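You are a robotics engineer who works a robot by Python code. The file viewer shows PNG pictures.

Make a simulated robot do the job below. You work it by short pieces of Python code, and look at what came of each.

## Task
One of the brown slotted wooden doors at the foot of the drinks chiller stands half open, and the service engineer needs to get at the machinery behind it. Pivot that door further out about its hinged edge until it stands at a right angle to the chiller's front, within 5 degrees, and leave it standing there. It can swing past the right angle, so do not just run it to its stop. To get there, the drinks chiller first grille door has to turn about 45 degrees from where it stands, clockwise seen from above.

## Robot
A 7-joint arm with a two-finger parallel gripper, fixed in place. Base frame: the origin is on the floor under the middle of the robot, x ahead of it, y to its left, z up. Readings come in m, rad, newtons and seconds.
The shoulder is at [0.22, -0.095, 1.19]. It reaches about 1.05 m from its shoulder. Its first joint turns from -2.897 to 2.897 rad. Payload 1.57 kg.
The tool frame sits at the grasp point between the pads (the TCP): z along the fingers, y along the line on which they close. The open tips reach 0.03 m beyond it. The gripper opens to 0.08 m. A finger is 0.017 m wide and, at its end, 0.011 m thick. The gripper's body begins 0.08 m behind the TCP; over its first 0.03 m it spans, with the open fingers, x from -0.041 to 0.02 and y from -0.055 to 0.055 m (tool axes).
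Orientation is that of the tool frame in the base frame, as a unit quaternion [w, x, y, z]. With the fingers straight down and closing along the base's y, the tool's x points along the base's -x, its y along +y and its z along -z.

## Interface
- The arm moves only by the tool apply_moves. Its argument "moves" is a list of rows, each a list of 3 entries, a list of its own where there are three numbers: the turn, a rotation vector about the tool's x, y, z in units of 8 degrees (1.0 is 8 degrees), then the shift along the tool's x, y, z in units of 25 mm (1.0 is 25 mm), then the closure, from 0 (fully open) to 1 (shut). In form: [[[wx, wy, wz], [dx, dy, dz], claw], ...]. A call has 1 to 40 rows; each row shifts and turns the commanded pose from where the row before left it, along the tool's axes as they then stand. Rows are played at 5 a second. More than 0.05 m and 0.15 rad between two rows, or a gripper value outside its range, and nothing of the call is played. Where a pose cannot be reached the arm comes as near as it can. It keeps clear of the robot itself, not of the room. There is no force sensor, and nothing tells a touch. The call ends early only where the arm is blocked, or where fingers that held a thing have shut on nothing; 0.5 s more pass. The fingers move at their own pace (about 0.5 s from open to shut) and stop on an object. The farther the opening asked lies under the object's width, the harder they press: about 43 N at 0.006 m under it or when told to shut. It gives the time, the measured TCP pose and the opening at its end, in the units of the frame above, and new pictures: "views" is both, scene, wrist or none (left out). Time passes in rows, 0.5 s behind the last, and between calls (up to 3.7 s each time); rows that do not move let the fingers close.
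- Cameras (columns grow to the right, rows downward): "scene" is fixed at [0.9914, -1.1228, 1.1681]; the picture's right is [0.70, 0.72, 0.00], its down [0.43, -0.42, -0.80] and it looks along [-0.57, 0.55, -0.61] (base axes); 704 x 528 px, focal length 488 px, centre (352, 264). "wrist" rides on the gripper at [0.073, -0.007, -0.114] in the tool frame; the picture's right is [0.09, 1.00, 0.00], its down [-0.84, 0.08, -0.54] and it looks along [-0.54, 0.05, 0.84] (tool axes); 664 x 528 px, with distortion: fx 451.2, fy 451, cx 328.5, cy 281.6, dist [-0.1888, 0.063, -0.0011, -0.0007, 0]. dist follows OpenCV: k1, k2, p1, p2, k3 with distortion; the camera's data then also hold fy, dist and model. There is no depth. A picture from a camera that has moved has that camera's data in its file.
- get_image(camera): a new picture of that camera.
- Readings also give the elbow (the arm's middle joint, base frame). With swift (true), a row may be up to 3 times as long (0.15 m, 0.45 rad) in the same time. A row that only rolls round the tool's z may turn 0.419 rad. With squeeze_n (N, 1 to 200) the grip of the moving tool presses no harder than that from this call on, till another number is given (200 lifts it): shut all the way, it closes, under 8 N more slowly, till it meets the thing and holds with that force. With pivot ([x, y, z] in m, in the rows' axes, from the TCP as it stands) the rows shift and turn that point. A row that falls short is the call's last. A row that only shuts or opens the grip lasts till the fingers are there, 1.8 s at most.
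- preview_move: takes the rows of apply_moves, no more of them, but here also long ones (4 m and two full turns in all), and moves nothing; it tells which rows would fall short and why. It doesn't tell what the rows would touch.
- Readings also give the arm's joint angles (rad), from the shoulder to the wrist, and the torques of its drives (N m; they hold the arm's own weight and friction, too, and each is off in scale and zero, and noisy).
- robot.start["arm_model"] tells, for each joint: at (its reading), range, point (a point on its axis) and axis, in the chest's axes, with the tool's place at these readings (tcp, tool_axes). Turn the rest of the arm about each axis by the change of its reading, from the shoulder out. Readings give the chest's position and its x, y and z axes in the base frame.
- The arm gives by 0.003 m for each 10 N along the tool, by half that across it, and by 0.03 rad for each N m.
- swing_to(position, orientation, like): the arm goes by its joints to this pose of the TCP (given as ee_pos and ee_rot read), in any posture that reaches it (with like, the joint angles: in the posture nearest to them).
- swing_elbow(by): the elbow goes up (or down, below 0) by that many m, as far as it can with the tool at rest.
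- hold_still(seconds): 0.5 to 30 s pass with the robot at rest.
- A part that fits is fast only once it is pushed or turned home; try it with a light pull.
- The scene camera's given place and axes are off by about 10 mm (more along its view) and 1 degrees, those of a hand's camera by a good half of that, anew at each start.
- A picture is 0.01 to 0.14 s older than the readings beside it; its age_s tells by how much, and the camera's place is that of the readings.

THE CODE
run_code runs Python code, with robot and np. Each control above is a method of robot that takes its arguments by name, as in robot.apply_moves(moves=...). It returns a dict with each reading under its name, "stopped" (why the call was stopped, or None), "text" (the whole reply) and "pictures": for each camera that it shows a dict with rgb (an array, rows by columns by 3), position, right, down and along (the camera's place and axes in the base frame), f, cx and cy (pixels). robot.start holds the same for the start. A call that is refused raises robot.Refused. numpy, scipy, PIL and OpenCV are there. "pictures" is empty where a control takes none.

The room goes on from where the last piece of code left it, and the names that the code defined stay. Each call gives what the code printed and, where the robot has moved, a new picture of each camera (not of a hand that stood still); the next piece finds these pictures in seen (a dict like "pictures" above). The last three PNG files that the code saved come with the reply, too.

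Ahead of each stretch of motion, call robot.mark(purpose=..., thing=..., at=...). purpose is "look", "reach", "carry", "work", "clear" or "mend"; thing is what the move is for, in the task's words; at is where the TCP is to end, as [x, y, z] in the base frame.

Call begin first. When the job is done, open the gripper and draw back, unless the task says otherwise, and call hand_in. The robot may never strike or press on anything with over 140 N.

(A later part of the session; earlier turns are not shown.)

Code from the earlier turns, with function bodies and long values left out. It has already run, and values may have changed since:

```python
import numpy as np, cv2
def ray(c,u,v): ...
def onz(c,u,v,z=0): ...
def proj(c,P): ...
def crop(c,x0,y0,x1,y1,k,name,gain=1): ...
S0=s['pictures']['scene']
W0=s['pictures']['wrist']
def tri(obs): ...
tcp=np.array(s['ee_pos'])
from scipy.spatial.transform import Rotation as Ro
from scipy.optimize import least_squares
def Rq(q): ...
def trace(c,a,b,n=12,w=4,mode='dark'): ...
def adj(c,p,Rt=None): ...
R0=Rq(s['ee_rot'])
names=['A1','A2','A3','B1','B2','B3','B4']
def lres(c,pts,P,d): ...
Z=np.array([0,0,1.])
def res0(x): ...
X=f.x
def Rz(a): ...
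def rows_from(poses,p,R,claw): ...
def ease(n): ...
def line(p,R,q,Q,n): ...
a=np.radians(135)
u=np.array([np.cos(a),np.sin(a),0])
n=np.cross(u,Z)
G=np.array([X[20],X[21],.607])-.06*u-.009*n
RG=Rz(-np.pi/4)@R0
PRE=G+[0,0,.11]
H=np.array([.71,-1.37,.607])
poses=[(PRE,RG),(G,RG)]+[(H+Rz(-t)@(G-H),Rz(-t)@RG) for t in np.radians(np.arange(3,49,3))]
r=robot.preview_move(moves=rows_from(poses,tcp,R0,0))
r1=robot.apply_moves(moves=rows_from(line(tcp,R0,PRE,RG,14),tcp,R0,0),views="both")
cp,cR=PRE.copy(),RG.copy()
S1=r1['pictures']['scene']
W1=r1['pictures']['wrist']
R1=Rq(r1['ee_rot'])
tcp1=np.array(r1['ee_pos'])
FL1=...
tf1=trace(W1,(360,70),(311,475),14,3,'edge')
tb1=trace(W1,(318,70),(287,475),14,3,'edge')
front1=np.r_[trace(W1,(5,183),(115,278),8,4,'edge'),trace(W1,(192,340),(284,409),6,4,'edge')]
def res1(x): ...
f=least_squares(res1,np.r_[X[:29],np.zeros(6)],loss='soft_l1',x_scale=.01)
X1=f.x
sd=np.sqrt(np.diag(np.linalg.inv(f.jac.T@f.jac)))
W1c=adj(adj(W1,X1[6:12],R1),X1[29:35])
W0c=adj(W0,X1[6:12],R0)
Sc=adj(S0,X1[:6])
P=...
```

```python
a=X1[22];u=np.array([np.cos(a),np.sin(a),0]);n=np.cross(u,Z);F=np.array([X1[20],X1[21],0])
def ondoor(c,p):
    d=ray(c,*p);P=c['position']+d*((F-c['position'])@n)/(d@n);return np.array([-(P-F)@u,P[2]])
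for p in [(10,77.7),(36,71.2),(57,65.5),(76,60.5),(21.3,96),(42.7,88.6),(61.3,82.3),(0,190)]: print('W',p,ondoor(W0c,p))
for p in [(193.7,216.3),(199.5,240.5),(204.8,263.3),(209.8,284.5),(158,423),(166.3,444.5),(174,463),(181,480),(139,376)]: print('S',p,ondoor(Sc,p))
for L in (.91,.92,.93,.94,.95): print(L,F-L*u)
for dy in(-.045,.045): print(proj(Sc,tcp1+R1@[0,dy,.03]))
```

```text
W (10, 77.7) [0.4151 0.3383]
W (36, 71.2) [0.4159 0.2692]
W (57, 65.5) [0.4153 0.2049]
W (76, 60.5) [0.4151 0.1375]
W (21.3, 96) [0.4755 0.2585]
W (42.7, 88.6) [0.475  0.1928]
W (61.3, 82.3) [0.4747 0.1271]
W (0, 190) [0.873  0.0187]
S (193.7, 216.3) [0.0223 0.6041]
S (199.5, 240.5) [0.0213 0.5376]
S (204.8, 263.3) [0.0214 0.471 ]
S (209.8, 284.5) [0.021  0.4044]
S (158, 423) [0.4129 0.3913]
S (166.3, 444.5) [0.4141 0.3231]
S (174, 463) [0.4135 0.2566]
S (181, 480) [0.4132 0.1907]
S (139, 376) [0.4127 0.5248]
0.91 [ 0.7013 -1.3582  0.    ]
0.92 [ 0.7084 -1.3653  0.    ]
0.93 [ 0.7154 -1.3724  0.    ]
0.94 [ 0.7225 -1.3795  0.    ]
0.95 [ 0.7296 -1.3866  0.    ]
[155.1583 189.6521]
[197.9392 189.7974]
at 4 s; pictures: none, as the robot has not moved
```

```python
G=np.array([cp[0],cp[1],.612])
robot.mark(purpose="reach",thing="drinks chiller first grille door",at=G.tolist())
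rows=rows_from(line(cp,cR,G,cR,7),cp,cR,[0,.05,.1,.2,.3,.4,.45])+[[[0,0,0],[0,0,0],1.0]]
r2=robot.apply_moves(moves=rows,squeeze_n=15,views="both");cp=G.copy()
print(r2['text'])
```

```text
time_s: 8.9
ee_pos: [0.0903, -0.7578, 0.6138]
ee_rot: [0.0, 0.383, 0.924, 0.0]
finger_gap: 0.018
joint angles: [1.703, 1.585, -0.119, 0.997, 0.051, 0.663, -1.274]
joint torques: [1.18, -36.48, -2.65, -7.07, -0.07, -0.04, -0.2]
elbow: [0.1566, -0.5238, 1.1458]
joints allow a turn about the tool's z of: [4.887, -2.094]
chest position: [0.2222, -0.0031, 1.1891]
chest axes: [[1.0, 0.0, -0.0005], [0.0, 1.0, 0.0023], [0.0005, -0.0023, 1.0]]
at 9 s; pictures: scene, wrist
```

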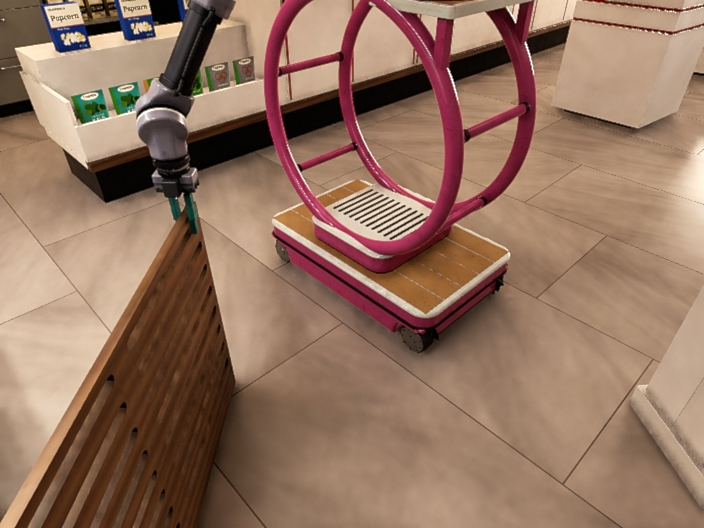

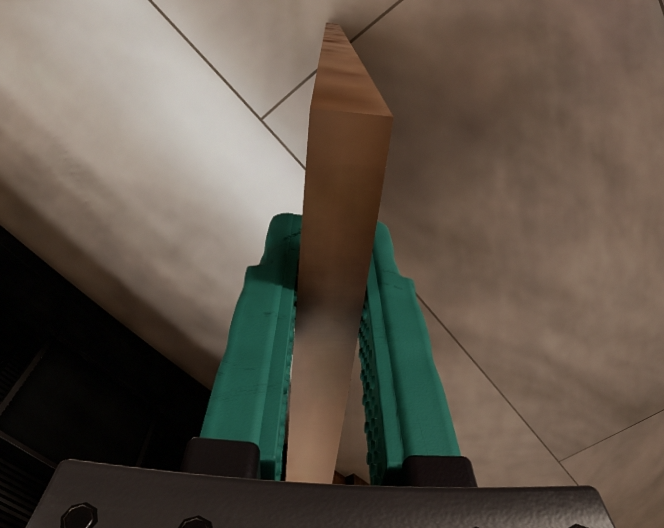

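```python
H=F-.905*u-.005*n;H[2]=G[2]
poses=[(H+Rz(-t)@(cp-H),Rz(-t)@cR) for t in np.radians(45)*ease(32)]
print(H,poses[-1][0])
robot.mark(purpose="work",thing="drinks chiller first grille door",at=poses[-1][0].tolist())
r3=robot.apply_moves(moves=rows_from(poses,cp,cR,1.0),views="both");cp,cR=poses[-1]
print(r3['text'],r3['stopped'])
S3=r3['pictures']['scene'];W3=r3['pictures']['wrist']
crop(W3,0,0,664,528,2,'a.png',1.4)
```

```text
[ 0.6942 -1.3582  0.612 ] [ 0.6912 -0.5078  0.612 ]
time_s: 15.6
ee_pos: [0.6908, -0.5003, 0.6123]
ee_rot: [-0.004, 0.703, 0.711, 0.004]
finger_gap: 0.0184
joint angles: [0.464, 1.553, -0.405, 1.243, 0.749, 0.623, 0.096]
joint torques: [7.03, -36.18, -13.15, -7.56, -0.01, -2.91, 0.12]
elbow: [0.6002, -0.3036, 1.1597]
joints allow a turn about the tool's z of: [3.142, -4.189]
chest position: [0.2217, -0.0014, 1.1897]
chest axes: [[1.0, 0.0001, -0.001], [-0.0001, 1.0, 0.0009], [0.001, -0.0009, 1.0]] None
at 16 s; pictures: scene, wrist, a.png
```

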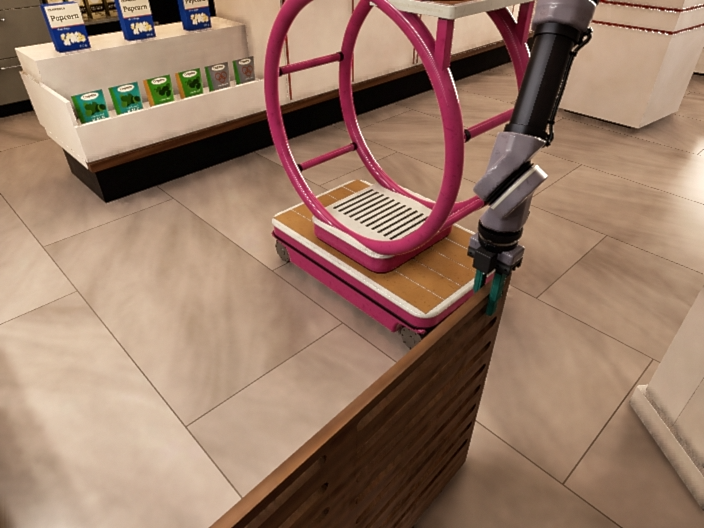

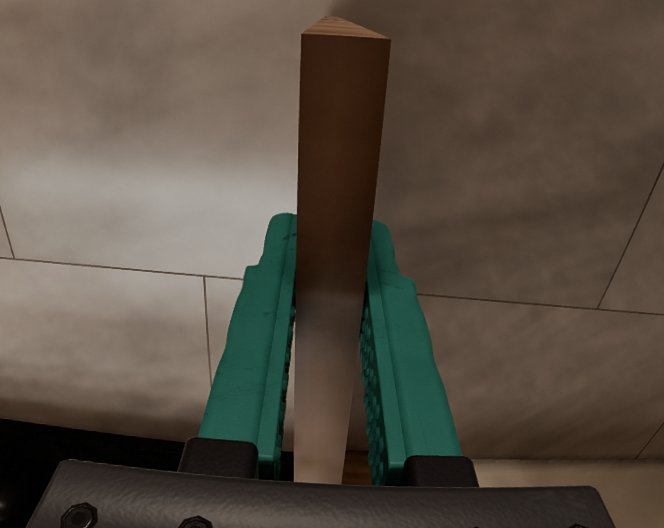

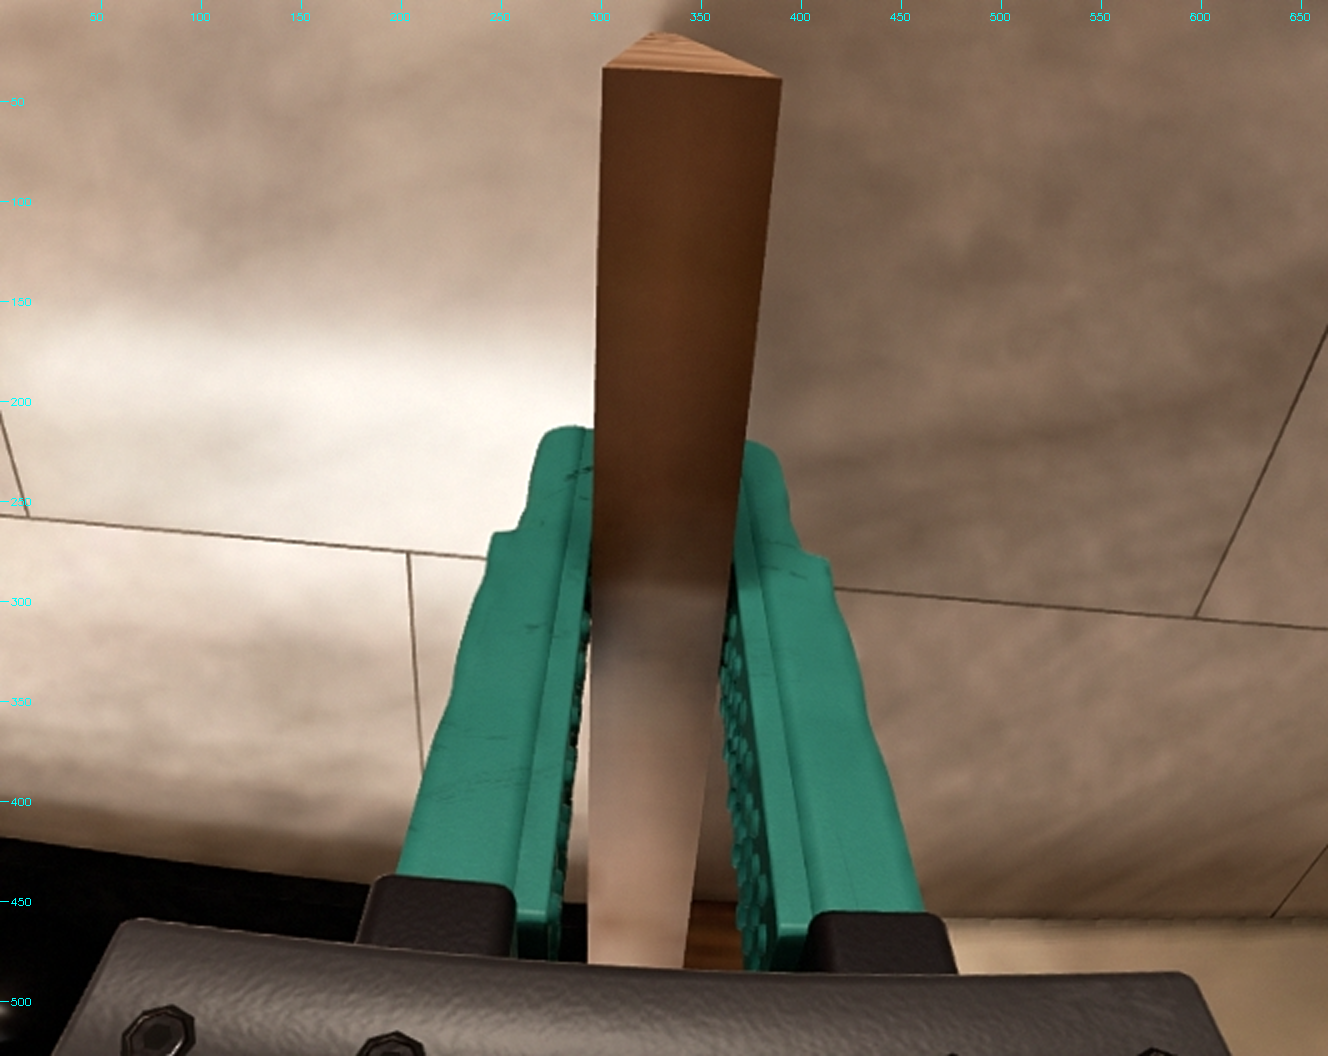

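```python
def ang(c,pts,z):
    P=np.array([onz(c,*p,z) for p in pts])[:,:2];m=P.mean(0);U,Sv,V=np.linalg.svd(P-m)
    return round(np.degrees(np.arctan2(V[0,1],V[0,0]))%180,2),m,round(Sv[1],4)
W3c=adj(W3,X1[6:12],Rq(r3['ee_rot']))
print('scene top',ang(Sc,trace(S3,(468,301),(218,522),14,4,'edge'),.628))
print('scene bottom',ang(Sc,trace(S3,(463,464),(418,521),8,4,'edge'),.011))
print('wrist',ang(W3c,trace(W3,(301,42),(297,205),8,4,'edge'),.628),ang(W3c,np.r_[trace(W3,(390,48),(373,210),8,4,'edge'),trace(W3,(344,458),(342,476),2,3,'edge')],.628))
print('front',ang(W3c,trace(W3,(6,419),(178,437),8,4,'edge'),0),ang(W3c,np.r_[trace(W3,(25,259),(235,278),6),trace(W3,(425,294),(655,314),6)],0))
print(onz(W3c,391,39,.628),onz(Sc,466,459,.011))
```

```text
scene top (np.float64(92.88), array([ 0.6966, -0.834 ]), np.float64(0.0009))
scene bottom (np.float64(92.93), array([ 0.7014, -0.5413]), np.float64(0.0021))
wrist (np.float64(92.84), array([ 0.6816, -0.4526]), np.float64(0.0001)) (np.float64(92.8), array([ 0.701 , -0.4761]), np.float64(0.0001))
front (np.float64(179.85), array([ 0.15  , -1.4208]), np.float64(0.001)) (np.float64(179.96), array([ 0.7615, -0.8993]), np.float64(0.0006))
[ 0.699  -0.4326  0.628 ] [ 0.6936 -0.4247  0.011 ]
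at 16 s; pictures: none, as the robot has not moved
```

```python
F1=np.array([.699,-.4326]);Rr=Rz(np.radians(92.85-134.97))[:2,:2]
H2=np.r_[np.linalg.solve(np.eye(2)-Rr,F1-Rr@F[:2]),cp[2]];print(H2)
pm=np.array([cp[0],r3['ee_pos'][1],cp[2]])
q=H2+Rz(np.radians(-2.85))@(pm-H2);print(q)
robot.mark(purpose="work",thing="drinks chiller first grille door",at=q.tolist())
r4=robot.apply_moves(moves=rows_from(line(cp,cR,q,cR,6),cp,cR,1.0),views="both");cp=q
print(r4['text'])
S4=r4['pictures']['scene'];W4=r4['pictures']['wrist']
def door_ang(S,guess=90):
    Rg=Rz(np.radians(guess-134.97));Fg=H2+Rg@(F-H2);ug=Rg@u
    a=proj(Sc,Fg-.16*ug+.628*Z);b=proj(Sc,Fg-.66*ug+.628*Z)
    ng=np.cross(ug,Z)*.0182
    a2=proj(Sc,Fg-.16*ug+.628*Z-ng);b2=proj(Sc,Fg-.66*ug+.628*Z-ng)
    return ang(Sc,trace(S,a2,b2,14,4,'edge'),.628),ang(Sc,trace(S,proj(Sc,Fg-.02*ug+.011*Z),proj(Sc,Fg-.15*ug+.011*Z),8,5,'edge'),.011)
print(door_ang(S4))
```

```text
[ 0.7445 -1.4055  0.612 ]
[ 0.7363 -0.4988  0.612 ]
time_s: 17.9
ee_pos: [0.7347, -0.4999, 0.6108]
ee_rot: [-0.002, 0.707, 0.707, 0.001]
finger_gap: 0.018
joint angles: [0.412, 1.607, -0.468, 1.101, 0.696, 0.724, 0.209]
joint torques: [-2.2, -37.39, -5.19, -6.38, 0.17, 0.67, -0.15]
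elbow: [0.6109, -0.2819, 1.1371]
joints allow a turn about the tool's z of: [3.142, -4.189]
chest position: [0.2218, -0.0019, 1.1896]
chest axes: [[1.0, -0.0001, -0.0013], [0.0001, 1.0, 0.0017], [0.0013, -0.0017, 1.0]]
((np.float64(90.56), array([ 0.7251, -0.874 ]), np.float64(0.0081)), (np.float64(95.5), array([ 0.7473, -0.5177]), np.float64(0.0083)))
at 18 s; pictures: scene, wrist
```

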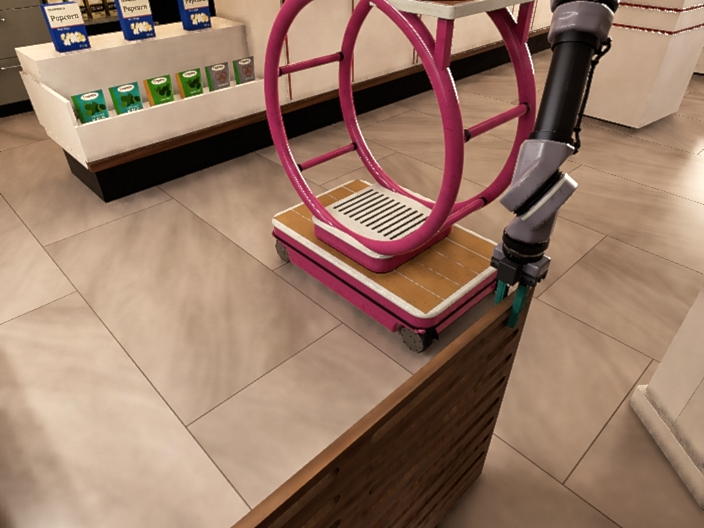

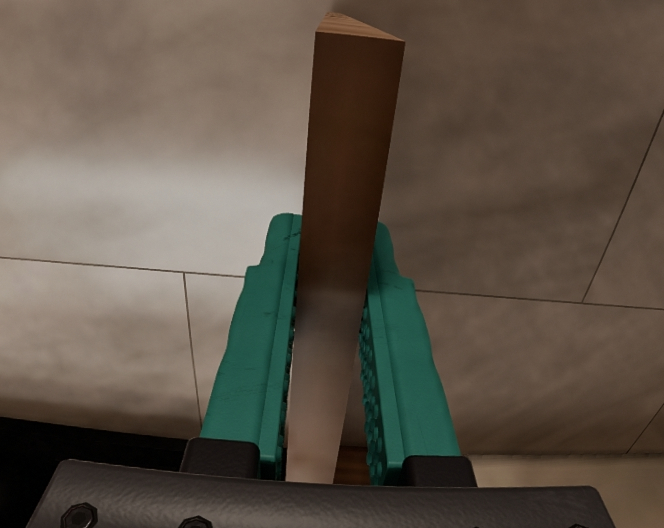

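```python
W4c=adj(W4,X1[6:12],Rq(r4['ee_rot']))
print('scene top',ang(Sc,trace(S4,(488,312),(238,522),14,4,'edge'),.628))
print('wrist',ang(W4c,trace(W4,(315,42),(303,205),8,4,'edge'),.628),ang(W4c,trace(W4,(404,50),(380,210),8,4,'edge'),.628))
P=onz(W4c,405,41,.628);print(P,np.degrees(np.arctan2(*(P-H2)[1::-1])-np.arctan2(*(F-H2)[1::-1])))
```

```text
scene top (np.float64(90.14), array([ 0.7242, -0.8228]), np.float64(0.0006))
wrist (np.float64(90.22), array([ 0.7269, -0.4511]), np.float64(0.0001)) (np.float64(90.08), array([ 0.7454, -0.4507]), np.float64(0.0001))
[ 0.7453 -0.4313  0.628 ] -44.8466982845142
at 18 s; pictures: none, as the robot has not moved
```

```python
q=cp+[0,0,.19]
robot.mark(purpose="clear",thing="drinks chiller first grille door",at=q.tolist())
r5=robot.apply_moves(moves=[[[0,0,0],[0,0,0],0.0]]+rows_from(line(cp,cR,q,cR,9),cp,cR,0.0),views="both");cp=q
print(r5['text'])
S5=r5['pictures']['scene']
print('scene top',ang(Sc,trace(S5,(488,312),(238,522),14,4,'edge'),.628))
```

```text
time_s: 21.7
ee_pos: [0.7332, -0.4986, 0.805]
ee_rot: [-0.002, 0.707, 0.707, 0.001]
finger_gap: 0.0794
joint angles: [0.335, 1.223, -0.536, 1.438, 0.607, 0.833, 0.133]
joint torques: [0.57, -33.33, -6.54, -6.34, 0.18, -0.15, -0.16]
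elbow: [0.61, -0.2557, 1.3059]
joints allow a turn about the tool's z of: [3.316, -4.189]
chest position: [0.2216, -0.0014, 1.1897]
chest axes: [[1.0, 0.0, -0.0011], [0.0, 1.0, 0.0014], [0.0011, -0.0014, 1.0]]
scene top (np.float64(90.1), array([ 0.7244, -0.8229]), np.float64(0.0005))
at 22 s; pictures: scene, wrist
```

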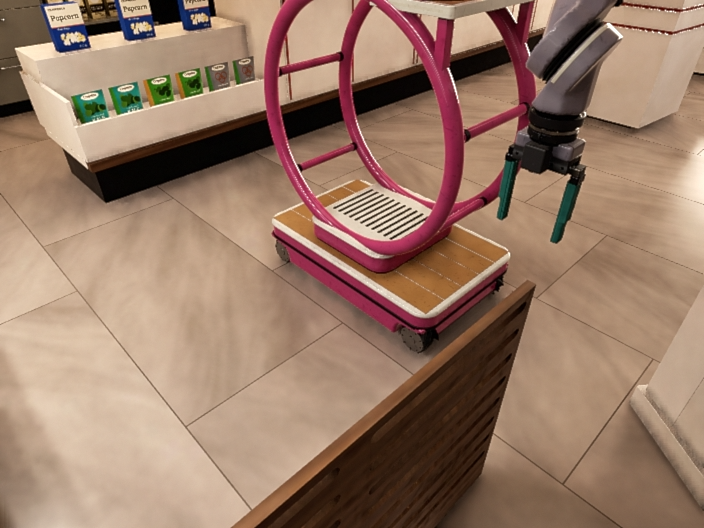

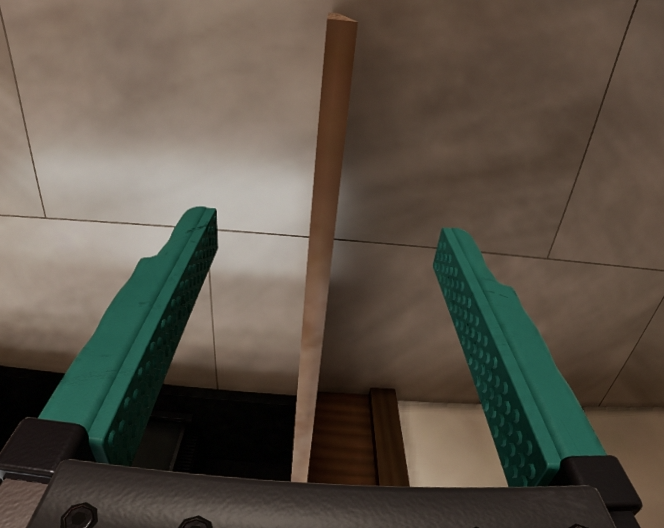

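Request:
hand_in()

```text
Handed in.
```

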